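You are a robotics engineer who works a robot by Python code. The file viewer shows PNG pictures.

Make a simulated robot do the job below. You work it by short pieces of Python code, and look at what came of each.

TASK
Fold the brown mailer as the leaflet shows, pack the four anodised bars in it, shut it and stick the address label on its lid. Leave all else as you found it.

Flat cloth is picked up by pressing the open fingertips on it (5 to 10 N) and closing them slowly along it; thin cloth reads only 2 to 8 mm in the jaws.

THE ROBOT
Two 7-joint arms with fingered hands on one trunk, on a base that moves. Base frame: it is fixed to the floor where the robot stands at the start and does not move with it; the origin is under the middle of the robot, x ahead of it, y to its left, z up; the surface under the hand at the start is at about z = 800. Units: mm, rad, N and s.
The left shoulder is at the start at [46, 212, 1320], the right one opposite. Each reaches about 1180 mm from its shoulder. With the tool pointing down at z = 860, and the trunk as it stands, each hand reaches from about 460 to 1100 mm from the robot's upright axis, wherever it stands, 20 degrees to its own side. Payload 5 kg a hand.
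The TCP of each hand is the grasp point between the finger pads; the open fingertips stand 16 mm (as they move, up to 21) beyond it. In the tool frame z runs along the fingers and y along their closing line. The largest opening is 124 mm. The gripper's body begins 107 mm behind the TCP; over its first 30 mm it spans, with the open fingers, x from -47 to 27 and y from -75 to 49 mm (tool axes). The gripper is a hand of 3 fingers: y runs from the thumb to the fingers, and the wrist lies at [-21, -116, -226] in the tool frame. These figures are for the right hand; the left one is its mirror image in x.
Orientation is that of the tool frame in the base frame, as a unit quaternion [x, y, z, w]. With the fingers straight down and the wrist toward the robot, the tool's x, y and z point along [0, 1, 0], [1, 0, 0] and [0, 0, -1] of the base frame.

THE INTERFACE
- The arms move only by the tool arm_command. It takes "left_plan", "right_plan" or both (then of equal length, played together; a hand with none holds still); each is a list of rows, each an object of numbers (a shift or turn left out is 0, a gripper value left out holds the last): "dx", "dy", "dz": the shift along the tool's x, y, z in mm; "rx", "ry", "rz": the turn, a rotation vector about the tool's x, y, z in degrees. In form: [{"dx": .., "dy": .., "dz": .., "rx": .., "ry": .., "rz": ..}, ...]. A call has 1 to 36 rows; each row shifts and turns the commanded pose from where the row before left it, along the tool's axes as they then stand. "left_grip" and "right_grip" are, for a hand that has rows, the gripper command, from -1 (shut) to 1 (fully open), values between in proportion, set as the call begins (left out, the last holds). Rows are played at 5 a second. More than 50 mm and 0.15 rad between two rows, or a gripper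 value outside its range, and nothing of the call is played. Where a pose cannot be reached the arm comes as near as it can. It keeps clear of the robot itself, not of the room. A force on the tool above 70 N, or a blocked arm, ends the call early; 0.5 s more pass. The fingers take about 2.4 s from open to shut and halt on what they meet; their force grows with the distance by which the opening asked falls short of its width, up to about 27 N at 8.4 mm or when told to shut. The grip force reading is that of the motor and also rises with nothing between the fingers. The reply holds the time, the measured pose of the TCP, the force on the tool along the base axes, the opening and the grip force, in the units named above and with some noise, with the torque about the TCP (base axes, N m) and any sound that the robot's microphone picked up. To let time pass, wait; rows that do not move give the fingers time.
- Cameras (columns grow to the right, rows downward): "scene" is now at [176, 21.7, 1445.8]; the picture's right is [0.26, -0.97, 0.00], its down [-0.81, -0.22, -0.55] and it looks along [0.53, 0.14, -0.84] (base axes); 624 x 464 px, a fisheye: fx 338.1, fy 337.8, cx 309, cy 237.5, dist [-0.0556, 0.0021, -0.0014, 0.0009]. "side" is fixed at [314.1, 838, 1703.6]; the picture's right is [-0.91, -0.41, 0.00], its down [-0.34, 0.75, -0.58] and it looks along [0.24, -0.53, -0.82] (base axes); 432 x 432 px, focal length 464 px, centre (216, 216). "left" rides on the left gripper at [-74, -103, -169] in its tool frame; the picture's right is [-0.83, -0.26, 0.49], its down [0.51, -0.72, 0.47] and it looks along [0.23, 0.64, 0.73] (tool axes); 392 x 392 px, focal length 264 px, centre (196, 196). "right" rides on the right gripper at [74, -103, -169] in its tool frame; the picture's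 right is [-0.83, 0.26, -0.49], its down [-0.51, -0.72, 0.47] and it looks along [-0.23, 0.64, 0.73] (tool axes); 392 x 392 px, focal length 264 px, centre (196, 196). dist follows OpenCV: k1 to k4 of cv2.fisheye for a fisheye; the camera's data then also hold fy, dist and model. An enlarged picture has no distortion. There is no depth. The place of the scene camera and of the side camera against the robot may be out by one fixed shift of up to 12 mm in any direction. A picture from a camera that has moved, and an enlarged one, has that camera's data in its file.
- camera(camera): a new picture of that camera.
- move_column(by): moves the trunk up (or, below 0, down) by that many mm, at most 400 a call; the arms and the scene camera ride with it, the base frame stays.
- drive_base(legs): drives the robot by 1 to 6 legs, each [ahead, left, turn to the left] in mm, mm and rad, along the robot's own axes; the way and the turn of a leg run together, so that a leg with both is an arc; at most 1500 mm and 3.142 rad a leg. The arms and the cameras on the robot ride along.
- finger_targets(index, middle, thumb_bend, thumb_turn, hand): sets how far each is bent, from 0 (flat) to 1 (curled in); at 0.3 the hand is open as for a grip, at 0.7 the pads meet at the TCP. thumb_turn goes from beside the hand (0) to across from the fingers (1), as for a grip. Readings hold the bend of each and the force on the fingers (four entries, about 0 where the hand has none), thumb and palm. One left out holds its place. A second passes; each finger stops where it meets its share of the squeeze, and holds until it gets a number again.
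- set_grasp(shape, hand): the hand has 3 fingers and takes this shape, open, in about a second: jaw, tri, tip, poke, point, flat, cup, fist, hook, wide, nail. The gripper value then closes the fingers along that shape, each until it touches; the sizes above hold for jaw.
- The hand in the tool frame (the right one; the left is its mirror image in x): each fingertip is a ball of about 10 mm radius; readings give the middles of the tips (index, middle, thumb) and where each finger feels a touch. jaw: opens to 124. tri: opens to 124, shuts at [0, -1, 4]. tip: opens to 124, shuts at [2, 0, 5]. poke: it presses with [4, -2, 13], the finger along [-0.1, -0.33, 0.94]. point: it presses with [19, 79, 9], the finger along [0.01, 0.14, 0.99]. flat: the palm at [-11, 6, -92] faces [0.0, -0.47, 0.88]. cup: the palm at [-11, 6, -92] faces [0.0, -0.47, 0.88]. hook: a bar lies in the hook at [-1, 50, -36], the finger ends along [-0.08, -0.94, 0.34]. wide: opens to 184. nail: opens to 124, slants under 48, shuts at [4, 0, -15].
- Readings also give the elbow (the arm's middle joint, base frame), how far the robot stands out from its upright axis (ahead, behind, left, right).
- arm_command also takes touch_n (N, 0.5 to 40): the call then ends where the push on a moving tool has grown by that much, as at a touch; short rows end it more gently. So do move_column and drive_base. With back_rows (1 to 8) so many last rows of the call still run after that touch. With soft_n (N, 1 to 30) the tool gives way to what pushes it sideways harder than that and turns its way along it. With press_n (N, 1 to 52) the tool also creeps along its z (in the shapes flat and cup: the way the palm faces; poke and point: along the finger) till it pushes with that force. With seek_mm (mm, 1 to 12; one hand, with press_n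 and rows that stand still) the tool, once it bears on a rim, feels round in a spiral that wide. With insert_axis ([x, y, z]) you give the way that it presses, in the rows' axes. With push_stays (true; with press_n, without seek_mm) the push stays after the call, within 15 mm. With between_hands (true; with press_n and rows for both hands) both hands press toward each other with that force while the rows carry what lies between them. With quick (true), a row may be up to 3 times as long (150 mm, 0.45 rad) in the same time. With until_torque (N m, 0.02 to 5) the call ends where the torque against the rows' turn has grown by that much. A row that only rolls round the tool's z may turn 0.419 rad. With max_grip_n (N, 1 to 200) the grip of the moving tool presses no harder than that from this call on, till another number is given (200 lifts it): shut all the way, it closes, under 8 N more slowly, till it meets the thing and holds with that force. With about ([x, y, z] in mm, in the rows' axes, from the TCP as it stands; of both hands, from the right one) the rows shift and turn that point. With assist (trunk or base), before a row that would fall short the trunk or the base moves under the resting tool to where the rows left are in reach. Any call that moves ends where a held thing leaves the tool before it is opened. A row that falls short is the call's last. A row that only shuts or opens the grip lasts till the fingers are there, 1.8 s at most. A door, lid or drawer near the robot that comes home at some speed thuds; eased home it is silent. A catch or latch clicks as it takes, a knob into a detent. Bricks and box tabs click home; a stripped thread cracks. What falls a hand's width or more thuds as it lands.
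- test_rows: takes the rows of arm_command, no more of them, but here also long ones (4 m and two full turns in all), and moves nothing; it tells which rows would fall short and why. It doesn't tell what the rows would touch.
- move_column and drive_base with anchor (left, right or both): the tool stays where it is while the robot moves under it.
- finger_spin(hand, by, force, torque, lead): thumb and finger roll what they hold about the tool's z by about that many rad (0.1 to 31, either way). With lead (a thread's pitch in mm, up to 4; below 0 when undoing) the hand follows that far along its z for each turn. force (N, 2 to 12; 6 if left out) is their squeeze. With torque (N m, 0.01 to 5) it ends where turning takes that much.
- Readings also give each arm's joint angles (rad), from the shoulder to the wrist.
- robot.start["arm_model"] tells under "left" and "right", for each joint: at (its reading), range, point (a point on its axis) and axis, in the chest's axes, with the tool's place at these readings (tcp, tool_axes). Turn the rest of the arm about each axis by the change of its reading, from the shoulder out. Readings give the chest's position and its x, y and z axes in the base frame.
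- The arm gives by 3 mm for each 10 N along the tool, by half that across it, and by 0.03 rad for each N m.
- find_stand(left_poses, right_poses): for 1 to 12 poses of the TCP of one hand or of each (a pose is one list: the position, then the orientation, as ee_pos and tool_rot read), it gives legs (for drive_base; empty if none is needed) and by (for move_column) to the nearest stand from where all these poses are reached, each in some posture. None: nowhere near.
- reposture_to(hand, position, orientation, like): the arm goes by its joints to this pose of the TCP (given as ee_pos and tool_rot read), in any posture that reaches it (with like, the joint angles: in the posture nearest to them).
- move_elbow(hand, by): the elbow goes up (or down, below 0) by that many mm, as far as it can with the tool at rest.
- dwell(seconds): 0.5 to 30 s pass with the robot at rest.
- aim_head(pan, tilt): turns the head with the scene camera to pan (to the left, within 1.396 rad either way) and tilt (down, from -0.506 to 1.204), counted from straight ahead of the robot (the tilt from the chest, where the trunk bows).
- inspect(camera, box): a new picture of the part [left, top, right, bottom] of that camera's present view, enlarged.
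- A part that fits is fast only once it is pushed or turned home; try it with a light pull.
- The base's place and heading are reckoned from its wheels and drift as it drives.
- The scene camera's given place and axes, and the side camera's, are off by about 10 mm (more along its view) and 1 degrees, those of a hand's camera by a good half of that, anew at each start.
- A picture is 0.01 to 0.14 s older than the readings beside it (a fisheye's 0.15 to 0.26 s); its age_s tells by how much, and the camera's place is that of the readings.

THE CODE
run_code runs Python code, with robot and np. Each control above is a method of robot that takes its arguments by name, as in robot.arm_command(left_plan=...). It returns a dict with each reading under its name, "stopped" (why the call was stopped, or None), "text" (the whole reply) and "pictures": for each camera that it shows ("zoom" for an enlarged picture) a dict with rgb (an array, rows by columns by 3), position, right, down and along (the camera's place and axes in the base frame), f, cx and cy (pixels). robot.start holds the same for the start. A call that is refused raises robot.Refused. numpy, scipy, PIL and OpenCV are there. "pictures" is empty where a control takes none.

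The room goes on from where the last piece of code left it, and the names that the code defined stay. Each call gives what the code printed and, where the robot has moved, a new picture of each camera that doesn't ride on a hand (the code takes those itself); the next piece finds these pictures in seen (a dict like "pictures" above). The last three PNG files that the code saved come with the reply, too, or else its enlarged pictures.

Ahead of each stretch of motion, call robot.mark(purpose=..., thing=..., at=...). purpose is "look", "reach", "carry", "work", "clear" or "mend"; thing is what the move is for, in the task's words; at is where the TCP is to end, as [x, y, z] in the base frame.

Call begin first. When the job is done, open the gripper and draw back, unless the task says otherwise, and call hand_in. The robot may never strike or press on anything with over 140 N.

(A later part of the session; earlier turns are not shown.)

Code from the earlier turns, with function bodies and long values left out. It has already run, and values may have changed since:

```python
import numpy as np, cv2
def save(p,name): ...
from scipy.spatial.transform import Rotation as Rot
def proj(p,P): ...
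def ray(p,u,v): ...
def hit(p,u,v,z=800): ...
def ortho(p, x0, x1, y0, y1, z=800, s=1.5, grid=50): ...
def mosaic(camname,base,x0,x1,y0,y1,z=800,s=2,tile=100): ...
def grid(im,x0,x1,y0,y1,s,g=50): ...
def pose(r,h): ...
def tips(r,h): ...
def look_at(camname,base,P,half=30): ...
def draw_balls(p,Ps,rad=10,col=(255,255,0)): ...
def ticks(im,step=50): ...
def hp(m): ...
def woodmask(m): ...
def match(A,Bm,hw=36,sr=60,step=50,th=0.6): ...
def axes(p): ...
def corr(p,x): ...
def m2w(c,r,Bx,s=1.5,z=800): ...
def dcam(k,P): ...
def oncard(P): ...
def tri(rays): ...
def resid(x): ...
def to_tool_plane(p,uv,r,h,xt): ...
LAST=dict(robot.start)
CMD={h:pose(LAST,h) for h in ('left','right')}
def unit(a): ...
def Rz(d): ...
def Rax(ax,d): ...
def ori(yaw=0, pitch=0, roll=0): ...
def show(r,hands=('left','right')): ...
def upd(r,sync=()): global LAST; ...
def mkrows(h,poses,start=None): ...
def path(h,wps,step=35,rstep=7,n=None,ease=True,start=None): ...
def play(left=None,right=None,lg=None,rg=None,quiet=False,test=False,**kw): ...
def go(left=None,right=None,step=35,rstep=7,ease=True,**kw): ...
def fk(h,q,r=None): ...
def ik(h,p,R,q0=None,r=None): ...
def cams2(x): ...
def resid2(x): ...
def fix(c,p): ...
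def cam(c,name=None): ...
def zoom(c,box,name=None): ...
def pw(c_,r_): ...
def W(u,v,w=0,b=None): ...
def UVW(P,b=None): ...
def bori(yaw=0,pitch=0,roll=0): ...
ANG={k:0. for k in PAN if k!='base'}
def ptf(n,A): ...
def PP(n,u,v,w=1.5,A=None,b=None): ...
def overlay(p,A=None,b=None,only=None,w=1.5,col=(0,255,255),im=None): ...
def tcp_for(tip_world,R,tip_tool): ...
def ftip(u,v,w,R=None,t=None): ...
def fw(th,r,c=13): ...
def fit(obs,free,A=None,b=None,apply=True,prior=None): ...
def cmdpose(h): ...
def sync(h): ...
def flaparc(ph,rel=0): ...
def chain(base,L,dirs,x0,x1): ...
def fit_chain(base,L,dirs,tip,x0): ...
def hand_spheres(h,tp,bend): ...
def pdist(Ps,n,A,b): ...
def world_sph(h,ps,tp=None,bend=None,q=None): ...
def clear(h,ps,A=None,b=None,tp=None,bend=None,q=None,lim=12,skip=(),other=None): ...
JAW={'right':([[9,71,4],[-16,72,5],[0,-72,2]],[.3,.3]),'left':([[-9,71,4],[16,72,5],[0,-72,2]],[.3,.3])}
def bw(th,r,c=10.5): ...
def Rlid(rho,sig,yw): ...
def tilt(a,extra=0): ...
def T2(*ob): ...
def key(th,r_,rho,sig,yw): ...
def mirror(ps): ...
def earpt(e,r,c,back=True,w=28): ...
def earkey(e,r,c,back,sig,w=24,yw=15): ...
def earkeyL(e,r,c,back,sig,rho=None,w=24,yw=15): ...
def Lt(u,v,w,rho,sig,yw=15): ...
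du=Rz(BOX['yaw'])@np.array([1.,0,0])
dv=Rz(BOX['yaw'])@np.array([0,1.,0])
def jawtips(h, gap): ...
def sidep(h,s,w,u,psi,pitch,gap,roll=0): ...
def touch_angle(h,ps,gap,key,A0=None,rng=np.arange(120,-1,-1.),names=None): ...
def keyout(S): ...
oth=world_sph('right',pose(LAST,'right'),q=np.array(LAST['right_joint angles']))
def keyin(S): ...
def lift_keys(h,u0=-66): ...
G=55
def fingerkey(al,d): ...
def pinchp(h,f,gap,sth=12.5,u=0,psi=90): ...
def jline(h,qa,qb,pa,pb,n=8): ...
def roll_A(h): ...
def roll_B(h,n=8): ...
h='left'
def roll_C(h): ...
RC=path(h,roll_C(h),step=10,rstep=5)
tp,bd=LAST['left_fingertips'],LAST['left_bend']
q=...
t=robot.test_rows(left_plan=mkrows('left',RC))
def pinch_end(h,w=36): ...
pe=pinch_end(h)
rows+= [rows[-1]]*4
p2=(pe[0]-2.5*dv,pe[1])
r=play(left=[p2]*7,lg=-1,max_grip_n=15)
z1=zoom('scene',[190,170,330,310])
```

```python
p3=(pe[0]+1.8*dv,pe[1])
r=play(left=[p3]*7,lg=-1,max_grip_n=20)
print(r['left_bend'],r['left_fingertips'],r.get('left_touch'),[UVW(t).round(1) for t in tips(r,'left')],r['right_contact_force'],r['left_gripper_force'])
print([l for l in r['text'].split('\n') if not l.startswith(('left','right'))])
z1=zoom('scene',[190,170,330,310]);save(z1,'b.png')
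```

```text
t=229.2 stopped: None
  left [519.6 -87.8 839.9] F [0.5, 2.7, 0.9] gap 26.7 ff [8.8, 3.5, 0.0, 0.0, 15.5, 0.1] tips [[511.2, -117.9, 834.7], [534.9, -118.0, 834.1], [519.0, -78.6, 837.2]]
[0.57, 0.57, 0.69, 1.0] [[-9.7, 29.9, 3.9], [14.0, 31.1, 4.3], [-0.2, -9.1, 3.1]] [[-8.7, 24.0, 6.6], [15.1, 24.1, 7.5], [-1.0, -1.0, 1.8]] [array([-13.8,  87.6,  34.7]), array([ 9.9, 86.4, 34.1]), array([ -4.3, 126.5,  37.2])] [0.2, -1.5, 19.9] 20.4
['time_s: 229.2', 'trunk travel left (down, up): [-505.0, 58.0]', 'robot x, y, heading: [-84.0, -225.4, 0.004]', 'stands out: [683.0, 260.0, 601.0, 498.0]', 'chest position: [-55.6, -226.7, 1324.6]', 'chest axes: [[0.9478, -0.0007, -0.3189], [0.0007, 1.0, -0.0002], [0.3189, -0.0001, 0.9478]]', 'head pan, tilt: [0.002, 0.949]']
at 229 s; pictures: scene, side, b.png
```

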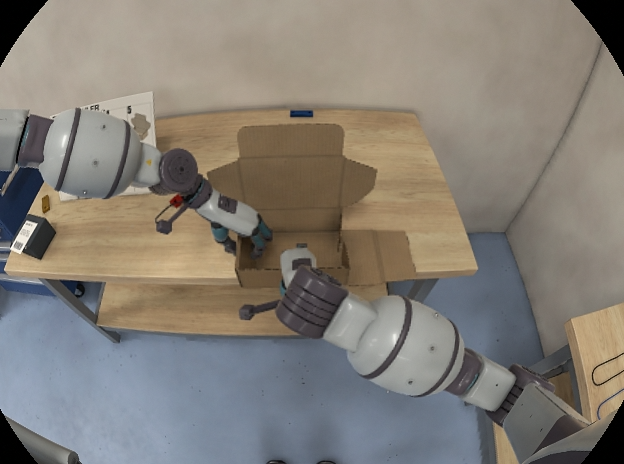

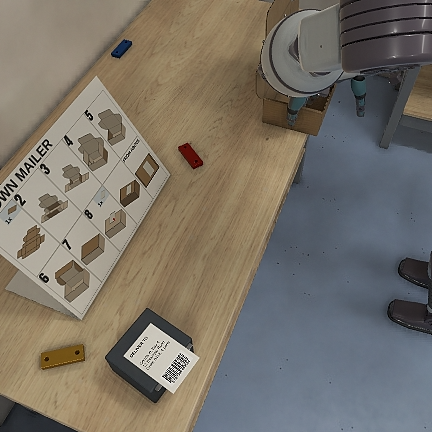

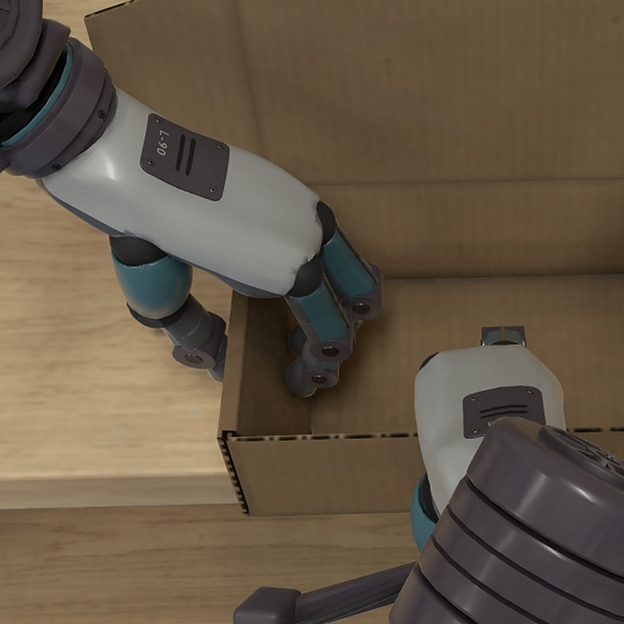

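```python
z1=zoom('scene',[222,215,292,285]);save(np.clip(z1['rgb']*1.6,0,255).astype(np.uint8),'a.png')
pl=cam('left');z3=zoom('left',[130,110,310,290]);save(np.clip(z3['rgb']*1.5,0,255).astype(np.uint8),'b.png')
pr=cam('right');save(pr,'c.png')
```

```text
at 229 s; pictures: a.png, b.png, c.png
```

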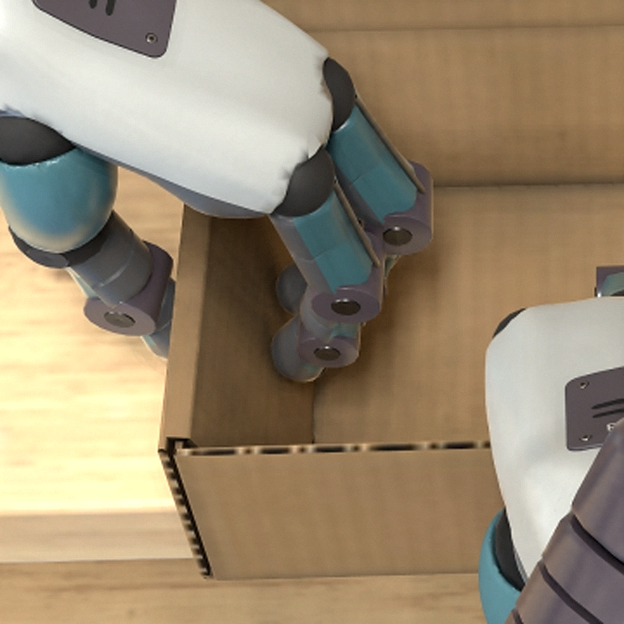

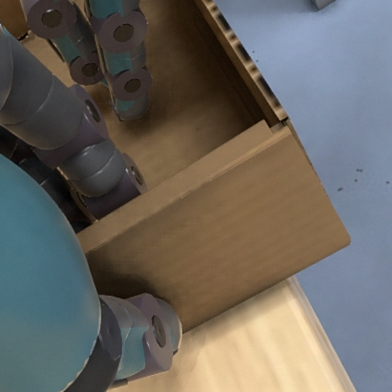

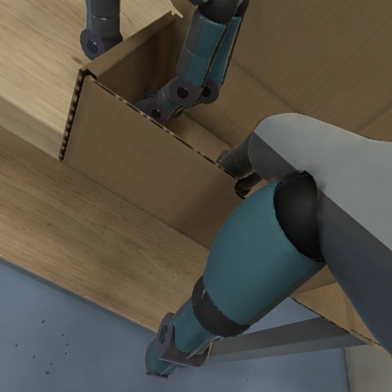

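```python
for w in (3,6,10): print(w,UVW(hit(z1,313,420,800+w)).round(1))
for px in ((160,449),(167,438),(190,439),(178,452),(205,577)): print(px,[UVW(hit(z1,*px,800+w)).round(1) for w in ((84.5,80) if px[1]<500 else (0,3))])
z4=zoom('right',[60,0,220,160]);
A=dict(ANG);A['spL']=90;A['inL']=72
save(overlay(z1,A,only=['outL','spL','inL','front']),'a.png')
save(np.clip(z4['rgb']*1.7,0,255).astype(np.uint8),'b.png');save(overlay(z4,A,only=['outL','spL','inL','front']),'c.png')
```

```text
3 [-20.3  86.4   3. ]
6 [-22.1  86.    6. ]
10 [-24.6  85.4  10. ]
(160, 449) [array([-78.4, 118.1,  84.5]), array([-75.7, 119. ,  80. ])]
(167, 438) [array([-74.8, 116.4,  84.5]), array([-72.1, 117.3,  80. ])]
(190, 439) [array([-75.4, 109.8,  84.5]), array([-72.7, 110.7,  80. ])]
(178, 452) [array([-79.6, 112.8,  84.5]), array([-76.9, 113.8,  80. ])]
(205, 577) [array([-75.4, 117.9,  -0. ]), array([-77. , 117.4,   3. ])]
at 229 s; pictures: a.png, b.png, c.png
```

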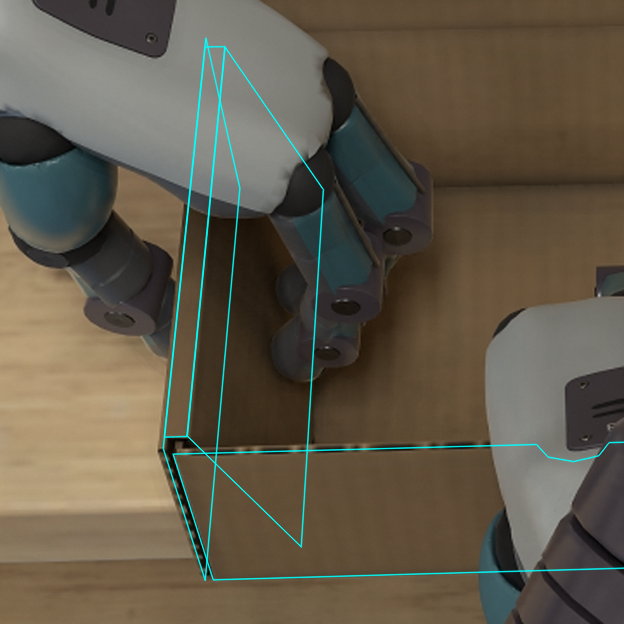

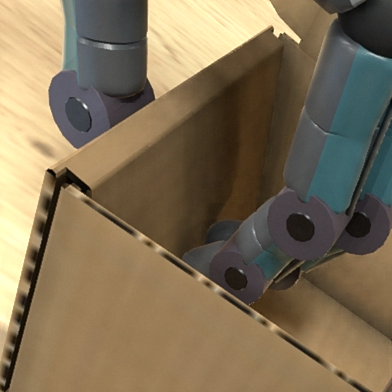

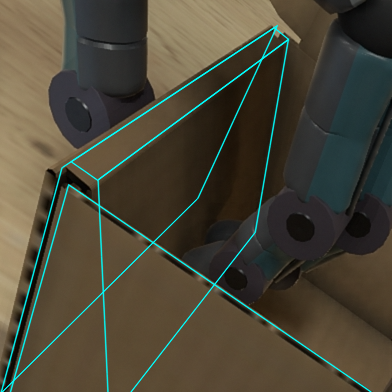

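```python
P=W(-74,114,83)
za=zoom('right',[70,55,120,105]);zb=zoom('left',[230,145,280,195]);zc=zoom('scene',[228,252,256,280])
def br(z,k=1.6): return np.clip(z['rgb']*k,0,255).astype(np.uint8)
save(cv2.resize(br(za),(700,700),interpolation=cv2.INTER_CUBIC),'a.png');save(cv2.resize(br(zb),(700,700),interpolation=cv2.INTER_CUBIC),'b.png');save(br(zc),'c.png')
for z in (za,zb,zc): print(UVW(z['position']).round(),z['f'],[(proj(z,P+d)[0]-proj(z,P)[0]).round(2) for d in (du,dv,np.array([0,0,1.]))])
```

```text
[-207.   66.  176.] 2073.2 [array([ 7.26, -5.09]), array([-13.09,  -9.08]), array([  3.64, -12.09])]
[-74. 206. 206.] 2073.2 [array([-12.19,   7.38]), array([5.85, 9.54]), array([-4.38, -7.08])]
[-424.   -7.  664.] 2327.8 [array([ 0.3 , -2.99]), array([-3.5 ,  0.09]), array([-0.55, -1.79])]
at 229 s; pictures: a.png, b.png, c.png
```

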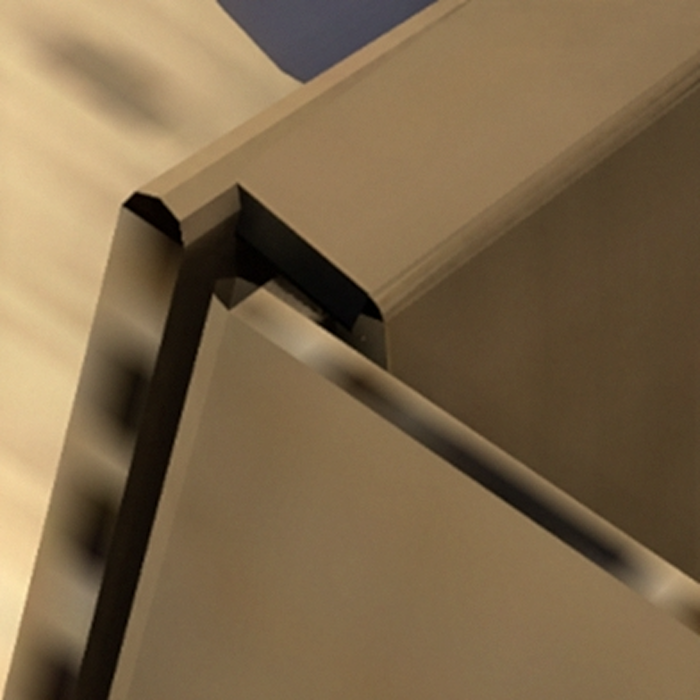

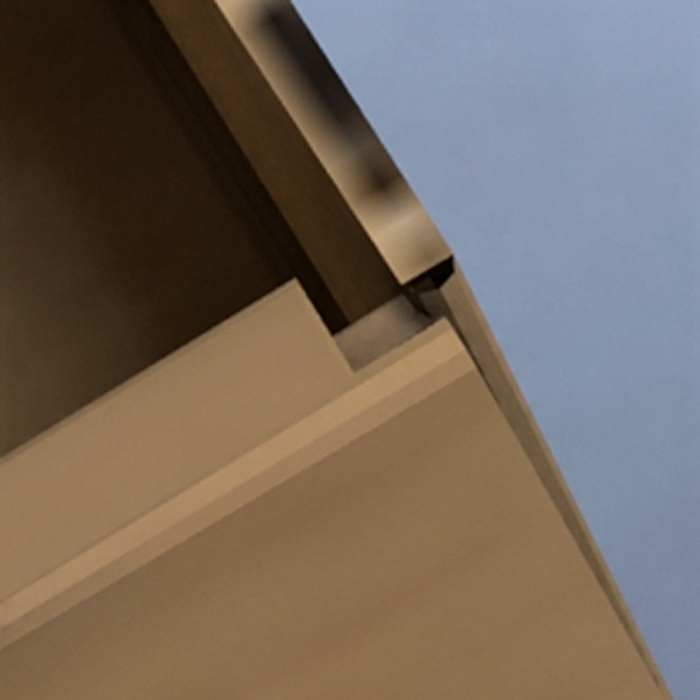

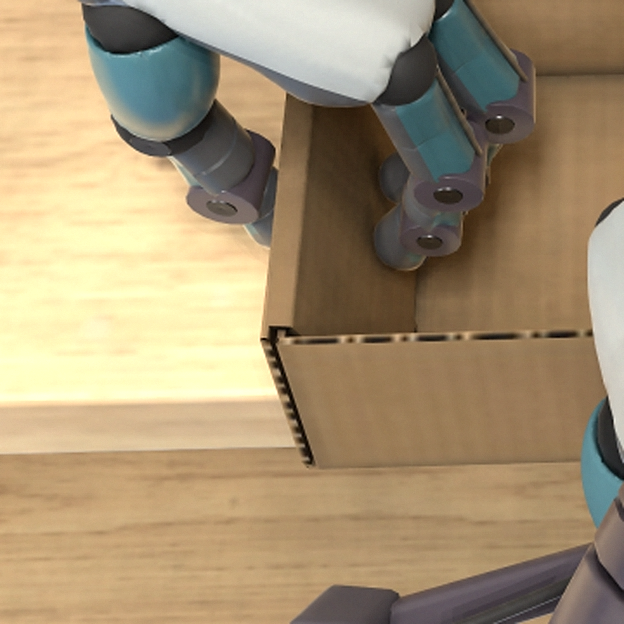

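```python
p4=(pe[0]+2.8*dv,pe[1])
r=play(left=[p4]*7,lg=-1,max_grip_n=200)
print(r['left_bend'],r['left_fingertips'],r.get('left_touch'),[UVW(t).round(1) for t in tips(r,'left')],r['right_contact_force'],r['left_gripper_force'])
print([l for l in r['text'].split('\n') if not l.startswith(('left','right'))])
z1=zoom('scene',[222,215,292,285]);save(br(z1),'a.png');print(UVW(hit(z1,313,420,803)))
za=zoom('right',[70,55,120,105]);save(cv2.resize(br(za),(700,700),interpolation=cv2.INTER_CUBIC),'b.png')
```

```text
t=230.7 stopped: None
  left [520.8 -88.4 840.2] F [-1.1, 5.9, 1.1] gap 23.1 ff [11.4, 4.5, 0.0, 0.0, 21.1, 0.0] tips [[513.9, -116.5, 834.1], [538.3, -116.6, 835.6], [520.2, -81.2, 838.3]]
[0.59, 0.59, 0.72, 1.0] [[-8.1, 28.0, 4.8], [16.3, 29.1, 3.2], [-0.3, -7.1, 2.2]] [[-8.3, 20.5, 5.8], [16.3, 20.8, 4.4], [0.1, -0.1, 2.2]] [array([-11.1,  88.9,  34.1]), array([13.3, 87.7, 35.6]), array([ -3.3, 123.9,  38.3])] [0.5, -0.9, 19.9] 27.4
['time_s: 230.7', 'trunk travel left (down, up): [-505.0, 58.0]', 'robot x, y, heading: [-84.0, -225.4, 0.004]', 'stands out: [683.0, 260.0, 605.0, 498.0]', 'chest position: [-54.3, -225.4, 1326.5]', 'chest axes: [[0.9489, -0.0008, -0.3156], [0.0007, 1.0, -0.0003], [0.3156, 0.0001, 0.9489]]', 'head pan, tilt: [0.002, 0.949]']
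[-20.3   86.93   3.  ]
at 232 s; pictures: scene, side, a.png, b.png
```

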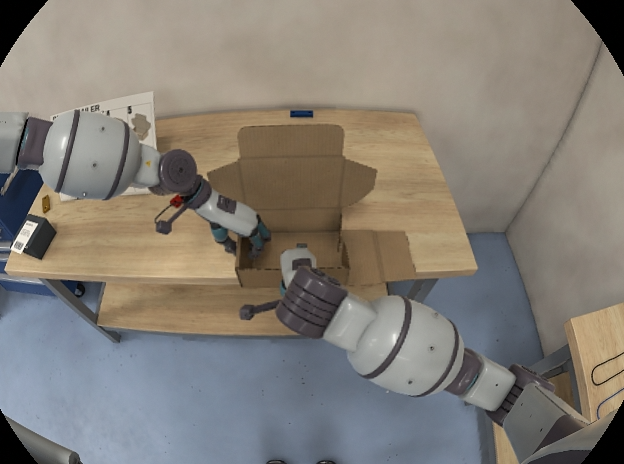

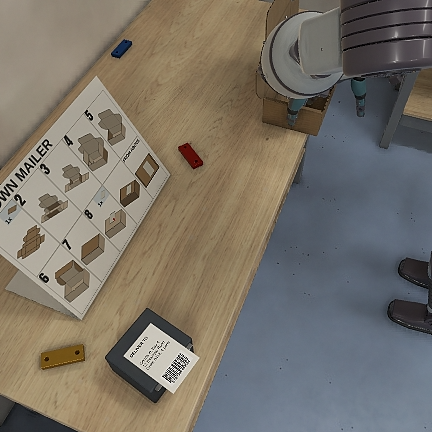

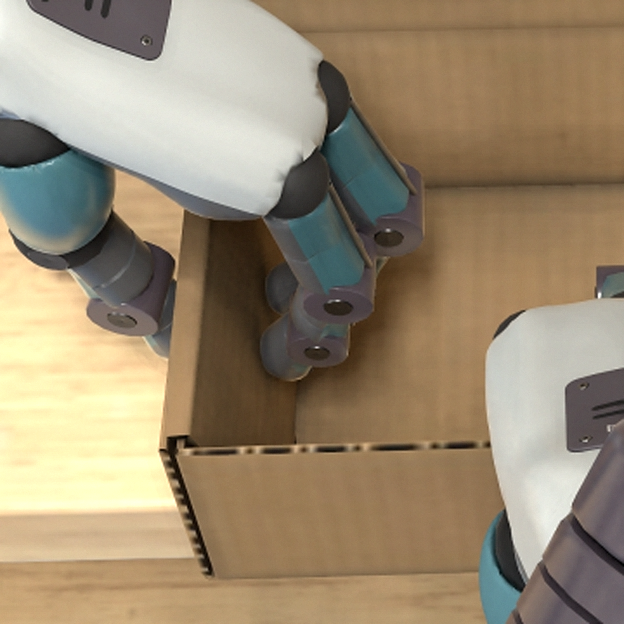

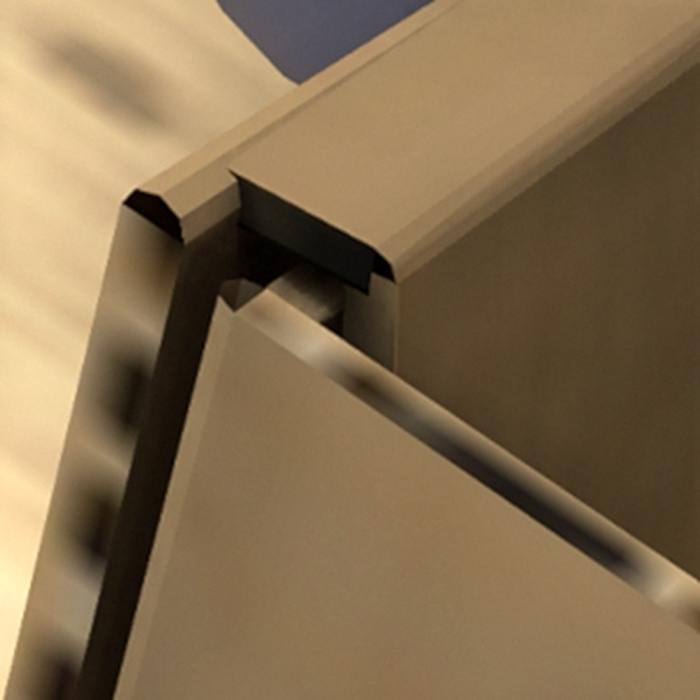

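```python
p5=(pe[0]+7*dv+[0,0,1.],pe[1])
rows=path(h,[p5],n=3,ease=False)+[p5]*4
r=play(left=rows,lg=-1)
def rep(r,h):
    print(r[h+'_bend'],r[h+'_fingertips'],r.get(h+'_touch'),[UVW(t).round(1) for t in tips(r,h)],r[h+'_gripper_force'])
    print([l for l in r['text'].split('\n') if not l.startswith(('left','right','trunk','robot x','stands','chest','head','time'))])
rep(r,h);print(r['right_contact_force'])
z1=zoom('scene',[222,215,292,285]);save(br(z1),'a.png')
za=zoom('right',[70,55,120,105]);save(cv2.resize(br(za),(700,700),interpolation=cv2.INTER_CUBIC),'b.png')
```

```text
t=234.9 stopped: None
  left [521.2 -82.3 839.5] F [0.5, 4.5, -2.2] gap 16.4 ff [10.1, 4.1, 0.0, 0.0, 19.2, 0.0] tips [[514.2, -104.1, 835.4], [537.8, -104.9, 835.3], [520.2, -80.7, 838.5]]
[0.63, 0.63, 0.72, 1.0] [[-8.0, 21.7, 2.9], [15.6, 23.5, 2.9], [-0.9, -1.6, 1.1]] [[-7.8, 15.2, 3.8], [15.3, 15.1, 2.8], [-0.9, 6.2, 1.1]] [array([-10.3, 101.2,  35.4]), array([13.3, 99.4, 35.3]), array([ -3.2, 124.4,  38.5])] 26.9
[]
[-0.1, -1.3, 20.7]
at 235 s; pictures: scene, side, a.png, b.png
```

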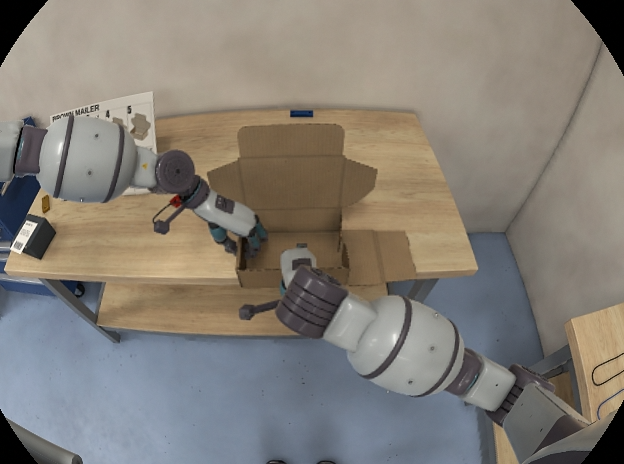

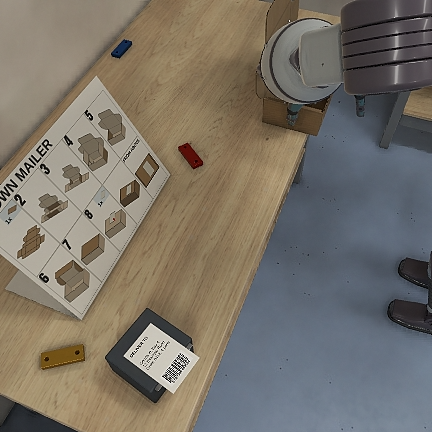

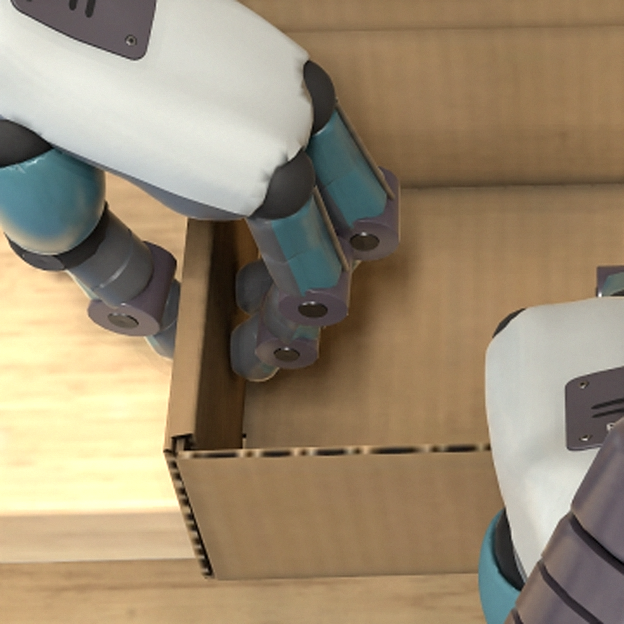

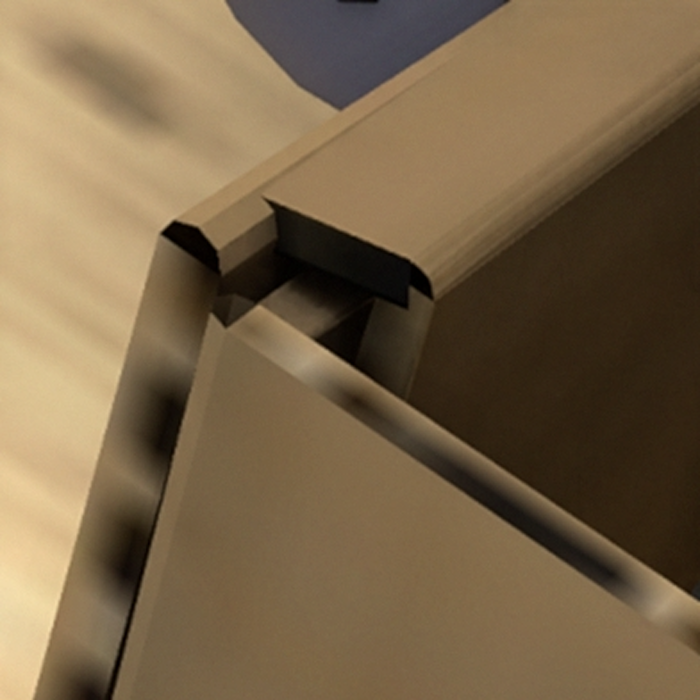

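```python
print(r['text'])
print(UVW(hit(z1,243,410,803)))
z2=zoom('scene',[236,245,262,271]);save(br(z2,2),'a.png')
z3=zoom('right',[90,10,200,120]);save(cv2.resize(br(z3,2.2),(700,700),interpolation=cv2.INTER_CUBIC),'b.png')
```

```text
time_s: 234.9
left_ee_pos: [521.2, -82.3, 839.5]
left_tool_rot: [0.999, 0.022, -0.001, -0.027]
left_contact_force: [0.5, 4.5, -2.2]
left_mean force: [0.11, 4.3, -3.62]
left_ft_torque: [0.04, -0.03, -0.03]
left_finger_gap: 16.4
left_gripper_force: 26.9
left_shape: jaw
left_bend: [0.63, 0.63, 0.72, 1.0]
left_finger forces: [10.1, 4.1, 0.0, 0.0, 19.2, 0.0]
left_fingertips: [[-8.0, 21.7, 2.9], [15.6, 23.5, 2.9], [-0.9, -1.6, 1.1]]
left_touch: [[-7.8, 15.2, 3.8], [15.3, 15.1, 2.8], [-0.9, 6.2, 1.1]]
left_joint angles: [2.056, 0.752, -2.363, 1.812, -0.934, 0.436, 2.084]
left_elbow: [331.8, 294.6, 1353.0]
right_ee_pos: [436.8, -215.0, 814.8]
right_tool_rot: [0.687, 0.726, 0.018, 0.021]
right_contact_force: [-0.1, -1.3, 20.7]
right_mean force: [-0.97, -1.41, 19.88]
right_still pressing with: 20
right_ft_torque: [-0.14, -1.53, -0.1]
right_finger_gap: 118.3
right_gripper_force: 0.3
right_shape: jaw
right_bend: [0.3, 0.3, 0.33, 0.97]
right_finger forces: [0.1, 20.0, 0.0, 0.0, 0.0, 0.0]
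right_fingertips: [[9.0, 70.2, 4.6], [-16.5, 72.4, 5.0], [-0.4, -71.8, 2.0]]
right_touch: [-, [-11.7, 75.6, 15.4], -]
right_joint angles: [0.689, 0.489, -1.018, 2.183, -0.031, -1.573, 1.04]
right_elbow: [140.0, -633.0, 917.4]
left joints allow a turn about the tool's z of: [5.585, -0.175]
trunk travel left (down, up): [-505.0, 58.0]
robot x, y, heading: [-84.0, -225.4, 0.004]
stands out: [685.0, 260.0, 618.0, 498.0]
chest position: [-54.5, -225.3, 1326.7]
chest axes: [[0.9478, -0.0008, -0.3189], [0.0007, 1.0, -0.0004], [0.3189, 0.0002, 0.9478]]
head pan, tilt: [0.002, 0.949]
[-15.57 110.     3.  ]
at 235 s; pictures: a.png, b.png
```

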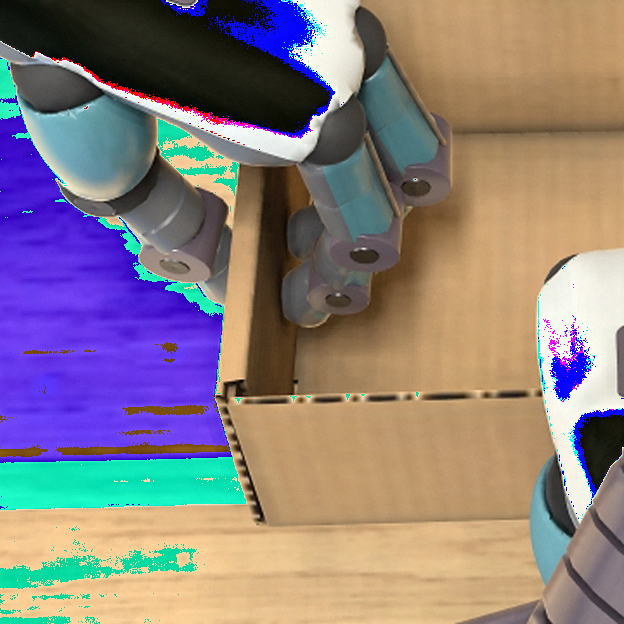

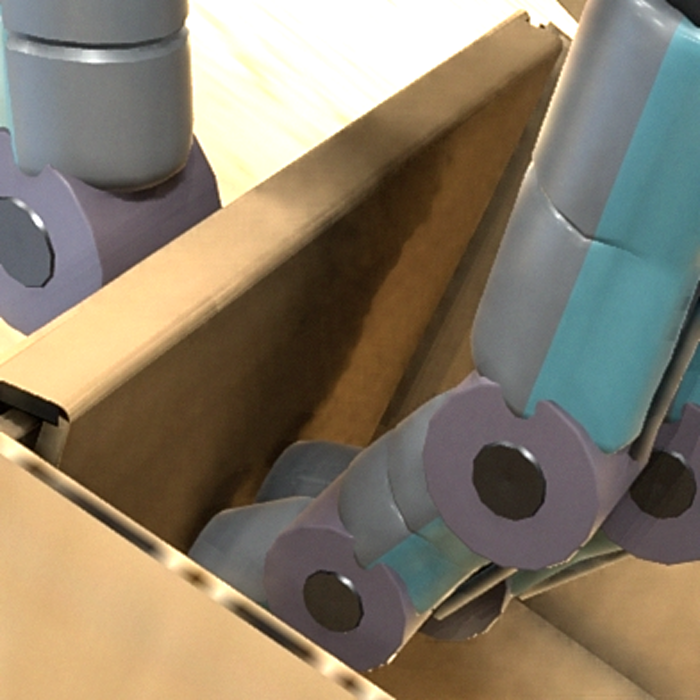

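```python
def br(z,k=1.6): return np.clip(z['rgb'].astype(float)*k,0,255).astype(np.uint8)
p6=(pe[0]+9*dv+[0,0,-5.],pe[1])
rows=path(h,[p6],n=3,ease=False)+[p6]*2
r=play(left=rows)
rep(r,h);print(r['right_contact_force'])
z1=zoom('scene',[222,215,292,285]);save(br(z1),'a.png')
za=zoom('right',[70,55,120,105]);save(cv2.resize(br(za),(700,700),interpolation=cv2.INTER_CUBIC),'b.png')
```

```text
t=236.3 stopped: None
  left [520.5 -82.7 838. ] F [1.9, 1.3, 7.2] gap 16.4 ff [12.4, 6.0, 0.1, 0.1, 20.5, 0.0] tips [[513.5, -104.6, 834.0], [537.2, -105.3, 834.0], [520.2, -81.7, 836.8]]
[0.63, 0.63, 0.72, 1.0] [[-8.0, 21.7, 2.9], [15.6, 23.5, 2.9], [-0.3, -1.0, 1.2]] [[-8.3, 16.0, 3.9], [14.8, 16.2, 3.2], [0.3, 6.7, 1.5]] [array([-11. , 100.8,  34. ]), array([12.7, 99.1, 34. ]), array([ -3.3, 123.4,  36.8])] 26.8
[]
[-0.6, -2.0, 19.4]
at 236 s; pictures: scene, side, a.png, b.png
```

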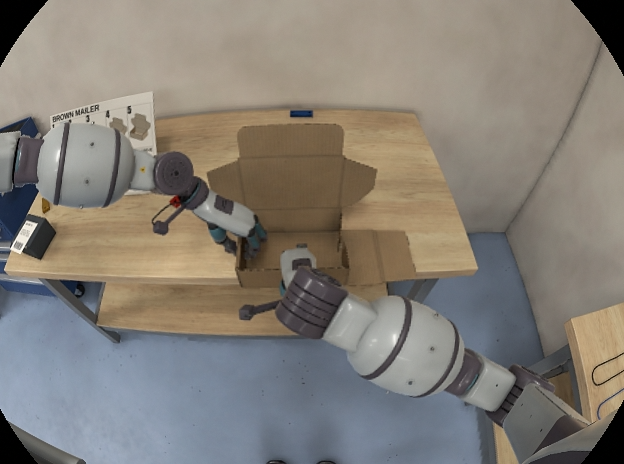

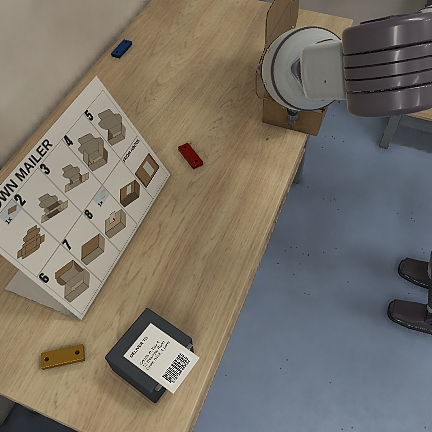

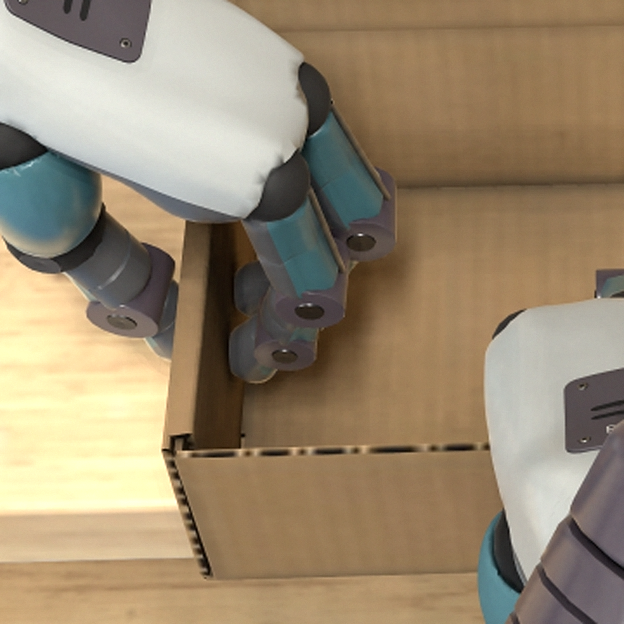

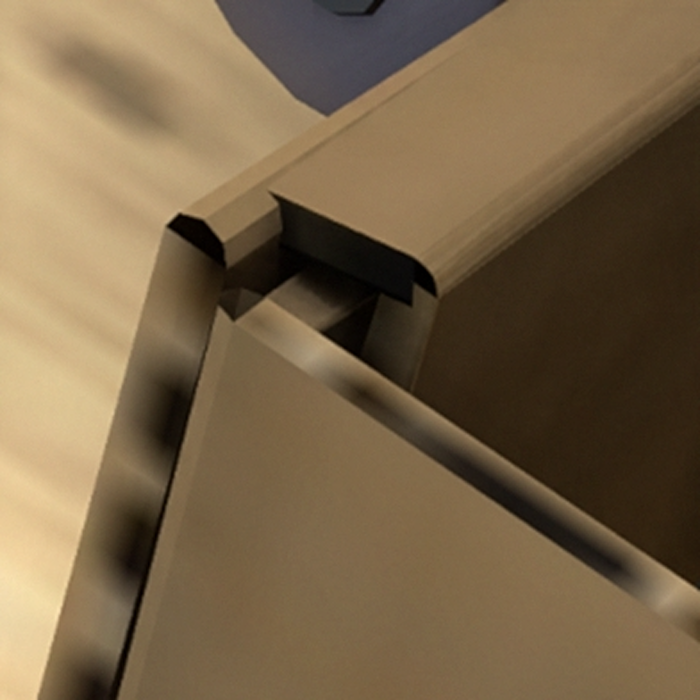

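```python
p7=(pe[0]+[0,0,1.],pe[1])
robot.mark(purpose='clear',thing='left side wall of the mailer',at=p7[0].round().tolist())
rows=[p6]+path(h,[p7],n=3,ease=False)
r=play(left=rows,lg=45/62-1)
rep(r,h);print(r['right_contact_force'])
z1=zoom('scene',[222,215,292,285]);save(br(z1),'a.png');print(UVW(hit(z1,243,410,803)))
za=zoom('right',[70,55,120,105]);save(cv2.resize(br(za),(700,700),interpolation=cv2.INTER_CUBIC),'b.png')
```

```text
t=239.4 stopped: None
  left [519.9 -89.7 842.7] F [0.0, -0.1, -0.6] gap 46.0 ff [0.1, 0.0, 0.0, 0.0, 0.1, 0.0] tips [[513.2, -122.7, 835.9], [536.6, -120.8, 836.4], [518.5, -56.6, 840.5]]
  >> heard: click, click
[0.55, 0.55, 0.55, 1.0] [[-8.2, 33.0, 5.1], [15.3, 32.1, 4.7], [0.1, -33.0, 3.9]] None [array([-12.1,  82.7,  35.9]), array([11.4, 83.6, 36.4]), array([ -3.8, 148.6,  40.5])] 0.0
['heard: click, click']
[0.0, -1.3, 20.1]
[-15.65 109.19   3.  ]
at 239 s; pictures: scene, side, a.png, b.png
```

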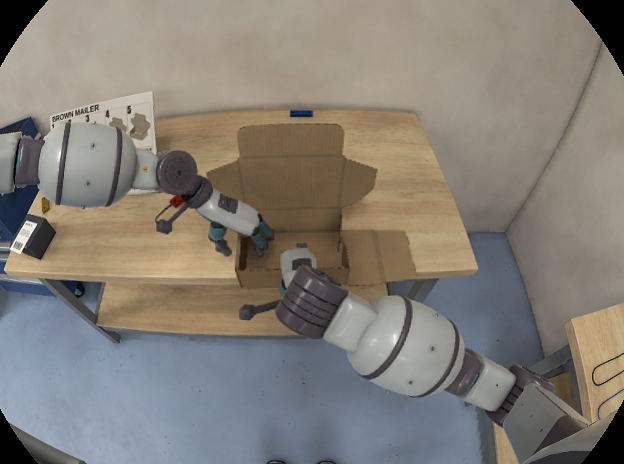

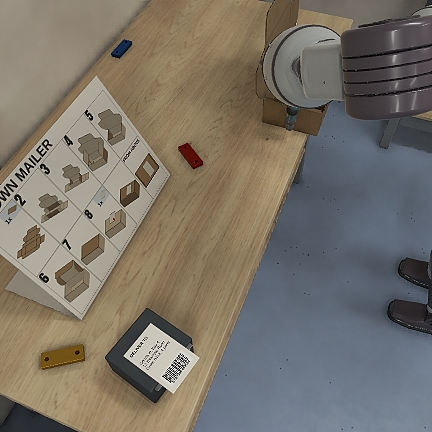

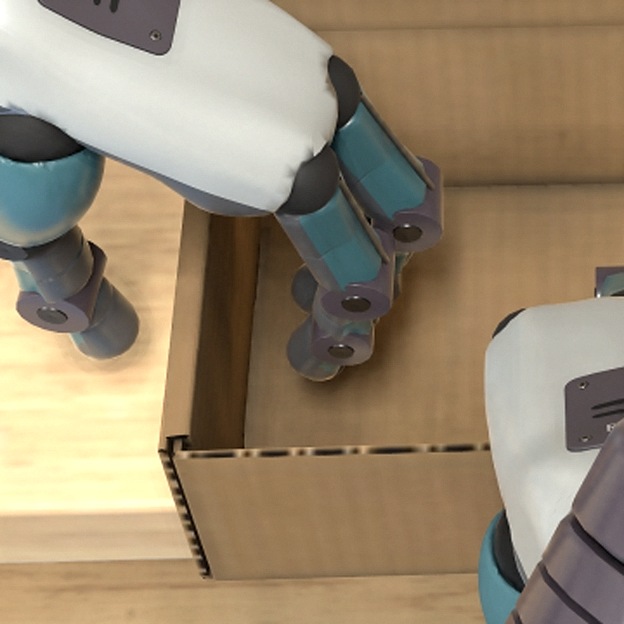

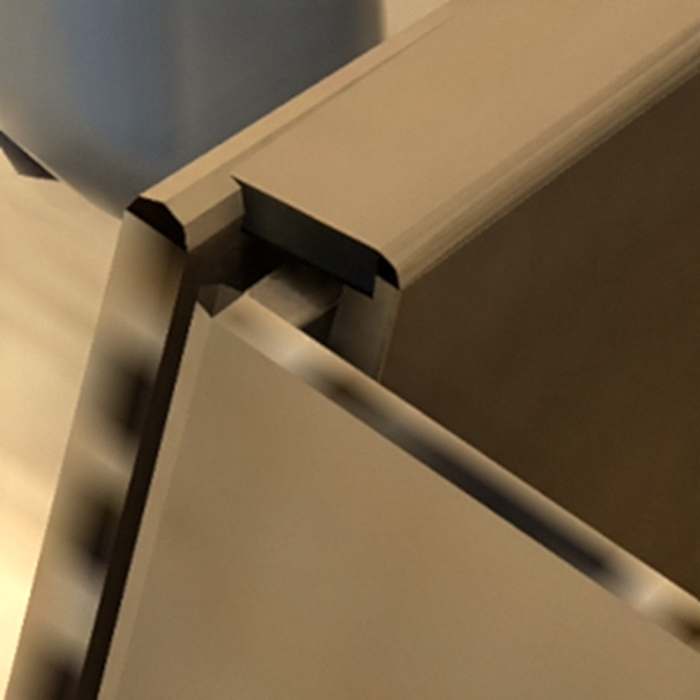

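```python
ANG.update(outL=89.5,spL=80,inL=101,earFL=90,earBL=90)
z5=zoom('scene',[320,200,440,320]);
im=overlay(z5,only=['outR','spR','inR','front','earFR','earBR','back'])
ys=np.linspace(-660,-250,12);E=np.c_[467.4+(90-ys)*.0352,ys,np.full(12,800.)]
for uv in proj(z5,E): cv2.circle(im,(int(uv[0]),int(uv[1])),2,(255,0,0),-1)
save(im,'a.png')
sync('right');print(UVW(CMD['right'][0]))
def lift_keys_R(h='right'):
    out=[]
    for th,u in ((-16,-70),(0,-70),(15,-69),(30,-64),(45,-61),(60,-59),(75,-56),(90,-54)):
        t=np.radians(th);r_=64;f=max(th,0)/90;psi=3+42*f
        off=12.5*np.cos(np.radians(psi))
        s=r_*np.cos(t)+12*np.sin(t)+off*np.sin(t);w=1.5+r_*np.sin(t)-11*np.cos(t)
        out.append((th,sidep(h,s,w,u,psi,82-27*f,124)))
    return out
RK=lift_keys_R()
stR=RK[0][1];preR=(stR[0]-45*du,stR[1])
wR=[(W(-93,-8,60),bori(0,0)),(W(-105,-30,118),bori(3,8)),(W(-165,-125,65),bori(14,38)),(W(-150,-170,-45),bori(8,68)),preR,stR]
holdL=(W(12,92,24),bori(-90,-3))
rowsR=path('right',wR,step=32,rstep=7);n=len(rowsR)
rowsL=[CMD['left']]*5+path('left',[holdL],n=8)
q=np.array(LAST['right_joint angles']);ql=np.array(LAST['left_joint angles'])
for i,ps in enumerate(rowsR):
    pl_=rowsL[min(i,len(rowsL)-1)];ql,el,_=ik('left',*pl_,q0=ql);tpl,bl=jawtips('left',80)
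    q,e,pts=ik('right',*ps,q0=q)
    print(UVW(ps[0]).round(0),q.round(1),round(e),round(np.linalg.norm(pts[5]-pts[1])),clear('right',ps,tp=JAW['right'][0],bend=JAW['right'][1],q=q,other=world_sph('left',pl_,tpl,bl,ql),lim=15))
print(clear('left',holdL,tp=tpl,bend=bl,q=ql,lim=15))
t=robot.test_rows(right_plan=mkrows('right',rowsR),left_plan=mkrows('left',rowsL+[rowsL[-1]]*(n-len(rowsL))));print(t['text'])
for th,ps in RK: print(th,touch_angle('right',ps,124,keyout('R')),clear('right',ps,tp=JAW['right'][0],bend=JAW['right'][1],skip=('outR','spR','inR')))
```

```text
[-96.58  -6.82   3.  ]
[-95.  -7.  17.] [ 0.7  0.5 -1.   2.2  0.  -1.6  1. ] 0 491 ['base-middletip -0', 'table-middletip 3']
[-93.  -8.  44.] [ 0.7  0.5 -1.   2.2  0.1 -1.7  1. ] 0 478 []
[-94. -10.  76.] [ 0.8  0.5 -1.   2.3  0.1 -1.7  1. ] 0 456 []
[-101.  -22.  111.] [ 0.8  0.5 -1.   2.4  0.  -1.7  1. ] 0 421 []
[-109.  -37.  117.] [ 0.7  0.6 -1.   2.4 -0.  -1.6  1. ] 0 396 []
[-124.  -57.  111.] [ 0.6  0.7 -1.   2.5 -0.1 -1.5  1. ] 0 375 []
[-141.  -80.   99.] [ 0.6  0.8 -1.   2.5 -0.3 -1.3  1.1] 0 364 []
[-156. -103.   84.] [ 0.4  0.9 -1.   2.5 -0.5 -1.1  1.2] 0 369 []
[-165. -122.   68.] [ 0.4  1.  -1.   2.4 -0.8 -0.9  1.4] 0 391 []
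[-165. -136.   50.] [ 0.3  1.  -1.   2.3 -1.1 -0.9  1.6] 0 425 []
[-163. -149.   27.] [ 0.2  1.  -1.   2.2 -1.3 -0.9  1.8] 0 470 []
[-159. -161.   -0.] [ 0.2  0.9 -1.1  2.1 -1.6 -1.   2. ] 0 522 []
[-154. -168.  -27.] [ 0.3  0.9 -1.1  2.  -1.7 -1.1  2.2] 0 576 []
[-148. -170.  -54.] [ 0.3  0.8 -1.1  1.8 -1.9 -1.2  2.3] 0 631 []
[-140. -170.  -84.] [ 0.3  0.7 -1.1  1.6 -2.  -1.3  2.4] 0 690 []
[-127. -170.  -98.] [ 0.3  0.6 -1.1  1.5 -2.  -1.4  2.5] 0 731 []
[-102. -170.  -98.] [ 0.4  0.6 -1.1  1.4 -2.  -1.4  2.5] 0 738 []
[ -85. -170.  -98.] [ 0.4  0.6 -1.1  1.4 -2.  -1.4  2.5] 0 744 ['outR-middle2 7', 'spR-middle2 14', 'table-middletip 7']
['base-middletip 4', 'earBL-thumbtip 15', 'flapL-flange 14', 'outL-thumb1 10', 'spL-thumb0 9', 'inL-thumb0 13', 'table-middletip 7']
every row is in reach
left fingertips at the last pose, as now bent (base frame): [[530.0, -146.0, 818.0], [553.0, -144.0, 818.0], [535.0, -79.0, 822.0]]
right fingertips at the last pose, as now bent (base frame): [[465.0, -368.0, 773.0], [468.0, -391.0, 773.0], [444.0, -379.0, 631.0]]
-16 None ['table-middletip 7']
0 (np.float64(5.0), 'outR', 'middle2', [-81.0, -194.0, -8.0]) ['table-middletip 7']
15 (np.float64(19.0), 'outR', 'middle2', [-84.0, -202.0, -7.0]) ['table-middletip 6']
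30 (np.float64(32.0), 'outR', 'indextip', [-68.0, -176.0, -9.0]) []
45 (np.float64(46.0), 'outR', 'indextip', [-67.0, -179.0, -9.0]) []
60 (np.float64(60.0), 'outR', 'indextip', [-66.0, -181.0, -9.0]) []
75 (np.float64(74.0), 'outR', 'indextip', [-64.0, -182.0, -9.0]) []
90 (np.float64(88.0), 'outR', 'indextip', [-63.0, -182.0, -9.0]) ['front-indextip 10', 'earFR-indextip 5']
at 239 s; pictures: scene, side, a.png
```

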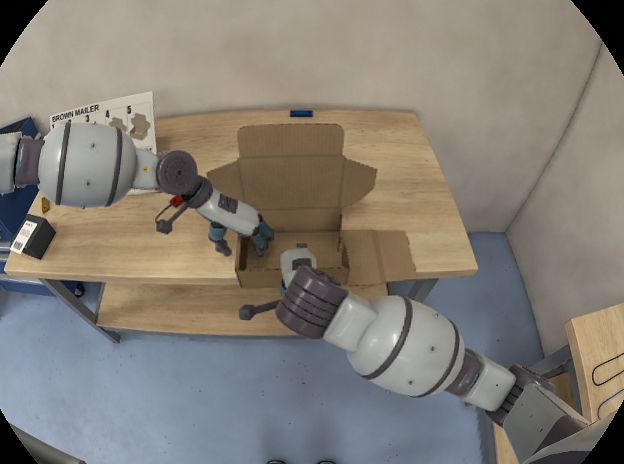

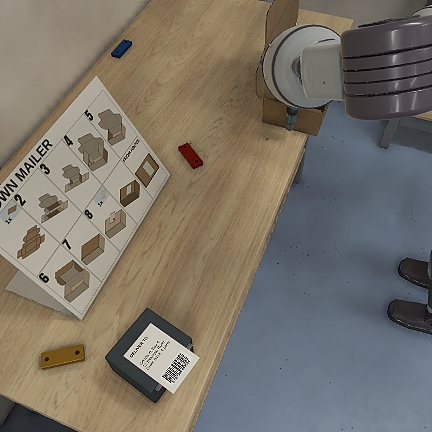

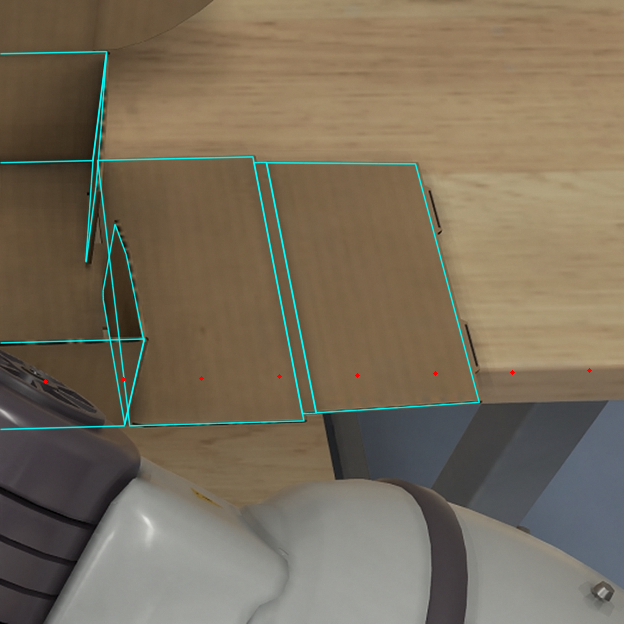

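```python
h='right'
seq=[k[1] for k in RK[1:]]+roll_A(h)+roll_B(h)[1::2]+roll_C(h)+[pinch_end(h)]
qq=q.copy()
for ps in seq:
    for k in range(1):
        qq,e,pts=ik(h,*ps,q0=qq)
    print(UVW(ps[0]).round(0),qq.round(1),round(e),pts[3].round())
allrows=path('right',wR+seq,n=36,ease=False)
def mkrows_long(h,ps):
    p,R=CMD[h];out=[]
    for a,b in ps:
        d=R.T@(a-p);rv=np.degrees(Rot.from_matrix(R.T@b).as_rotvec());out.append(dict(zip(('dx','dy','dz','rx','ry','rz'),map(float,np.r_[d,rv]))));p,R=a,b
    return out
print(robot.test_rows(right_plan=mkrows_long('right',allrows))['text'])
```

```text
[ -85. -179.  -80.] [ 0.4  0.6 -1.1  1.5 -2.  -1.4  2.5] 0 [   6. -700.  919.]
[ -89. -186.  -62.] [ 0.4  0.8 -1.1  1.6 -2.  -1.3  2.5] 0 [   7. -745.  952.]
[ -89. -189.  -44.] [ 0.4  0.9 -1.2  1.7 -2.  -1.1  2.6] 0 [  15. -781.  987.]
[ -91. -189.  -27.] [ 0.5  1.  -1.2  1.8 -2.  -1.   2.6] 0 [  24. -810. 1021.]
[ -91. -185.  -11.] [ 0.5  1.  -1.2  1.8 -2.  -0.9  2.7] 0 [  35. -832. 1053.]
[ -90. -177.    1.] [ 0.6  1.1 -1.3  1.9 -2.1 -0.7  2.8] 0 [  49. -846. 1080.]
[ -88. -168.    9.] [ 0.7  1.1 -1.3  1.9 -2.2 -0.6  3. ] 0 [  67. -854. 1103.]
[ -80. -175.   43.] [ 1.5  1.2 -2.1  1.9 -2.  -0.7  3. ] 0 [ 158. -863. 1209.]
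[ -63. -175.   81.] [ 1.9  1.  -2.5  2.  -1.9 -0.7  3. ] 26 [ 228. -839. 1299.]
[ -39. -157.   91.] [ 1.9  0.9 -2.5  1.9 -1.9 -0.8  3. ] 62 [ 264. -813. 1304.]
[ -22. -139.   99.] [ 2.   0.9 -2.5  1.9 -2.  -0.8  3. ] 90 [ 290. -791. 1308.]
[ -11. -121.  103.] [ 2.   0.8 -2.5  1.9 -2.  -0.8  3. ] 108 [ 309. -772. 1312.]
[  -3. -110.   96.] [ 2.   0.8 -2.5  1.9 -2.  -0.8  3. ] 120 [ 324. -756. 1310.]
[  -3. -104.   91.] [ 2.   0.8 -2.5  1.9 -2.  -0.6  3. ] 112 [ 327. -752. 1333.]
[  -4. -100.   84.] [ 2.1  0.7 -2.5  2.  -1.9 -0.4  3. ] 101 [ 334. -741. 1357.]
[ -3. -96.  76.] [ 2.1  0.7 -2.5  2.  -1.8 -0.2  3. ] 88 [ 347. -720. 1382.]
[ -3. -95.  66.] [ 2.2  0.6 -2.5  2.  -1.8 -0.   3. ] 75 [ 363. -693. 1400.]
[ -3. -95.  57.] [ 1.9  0.7 -2.1  1.8 -1.1  0.6  2.2] 0 [ 343. -732. 1303.]
[  -4. -115.   41.] [ 1.9  0.7 -2.1  1.8 -1.1  0.6  2.2] 0 [ 341. -735. 1302.]
right hand would fall short: row 25, 26, 27, 28, 29 (row 25: joint 3, 7 at its end (1 is at the shoulder); short by 21.0 mm and 0.105 rad; another posture of the arm reaches the last pose; with assist the robot looks for a place from which the rows are in reach)
right fingertips at the last pose, as now bent (base frame): [[518.0, -249.0, 834.0], [542.0, -247.0, 833.0], [534.0, -391.0, 843.0]]
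at 239 s; pictures: scene, side
```

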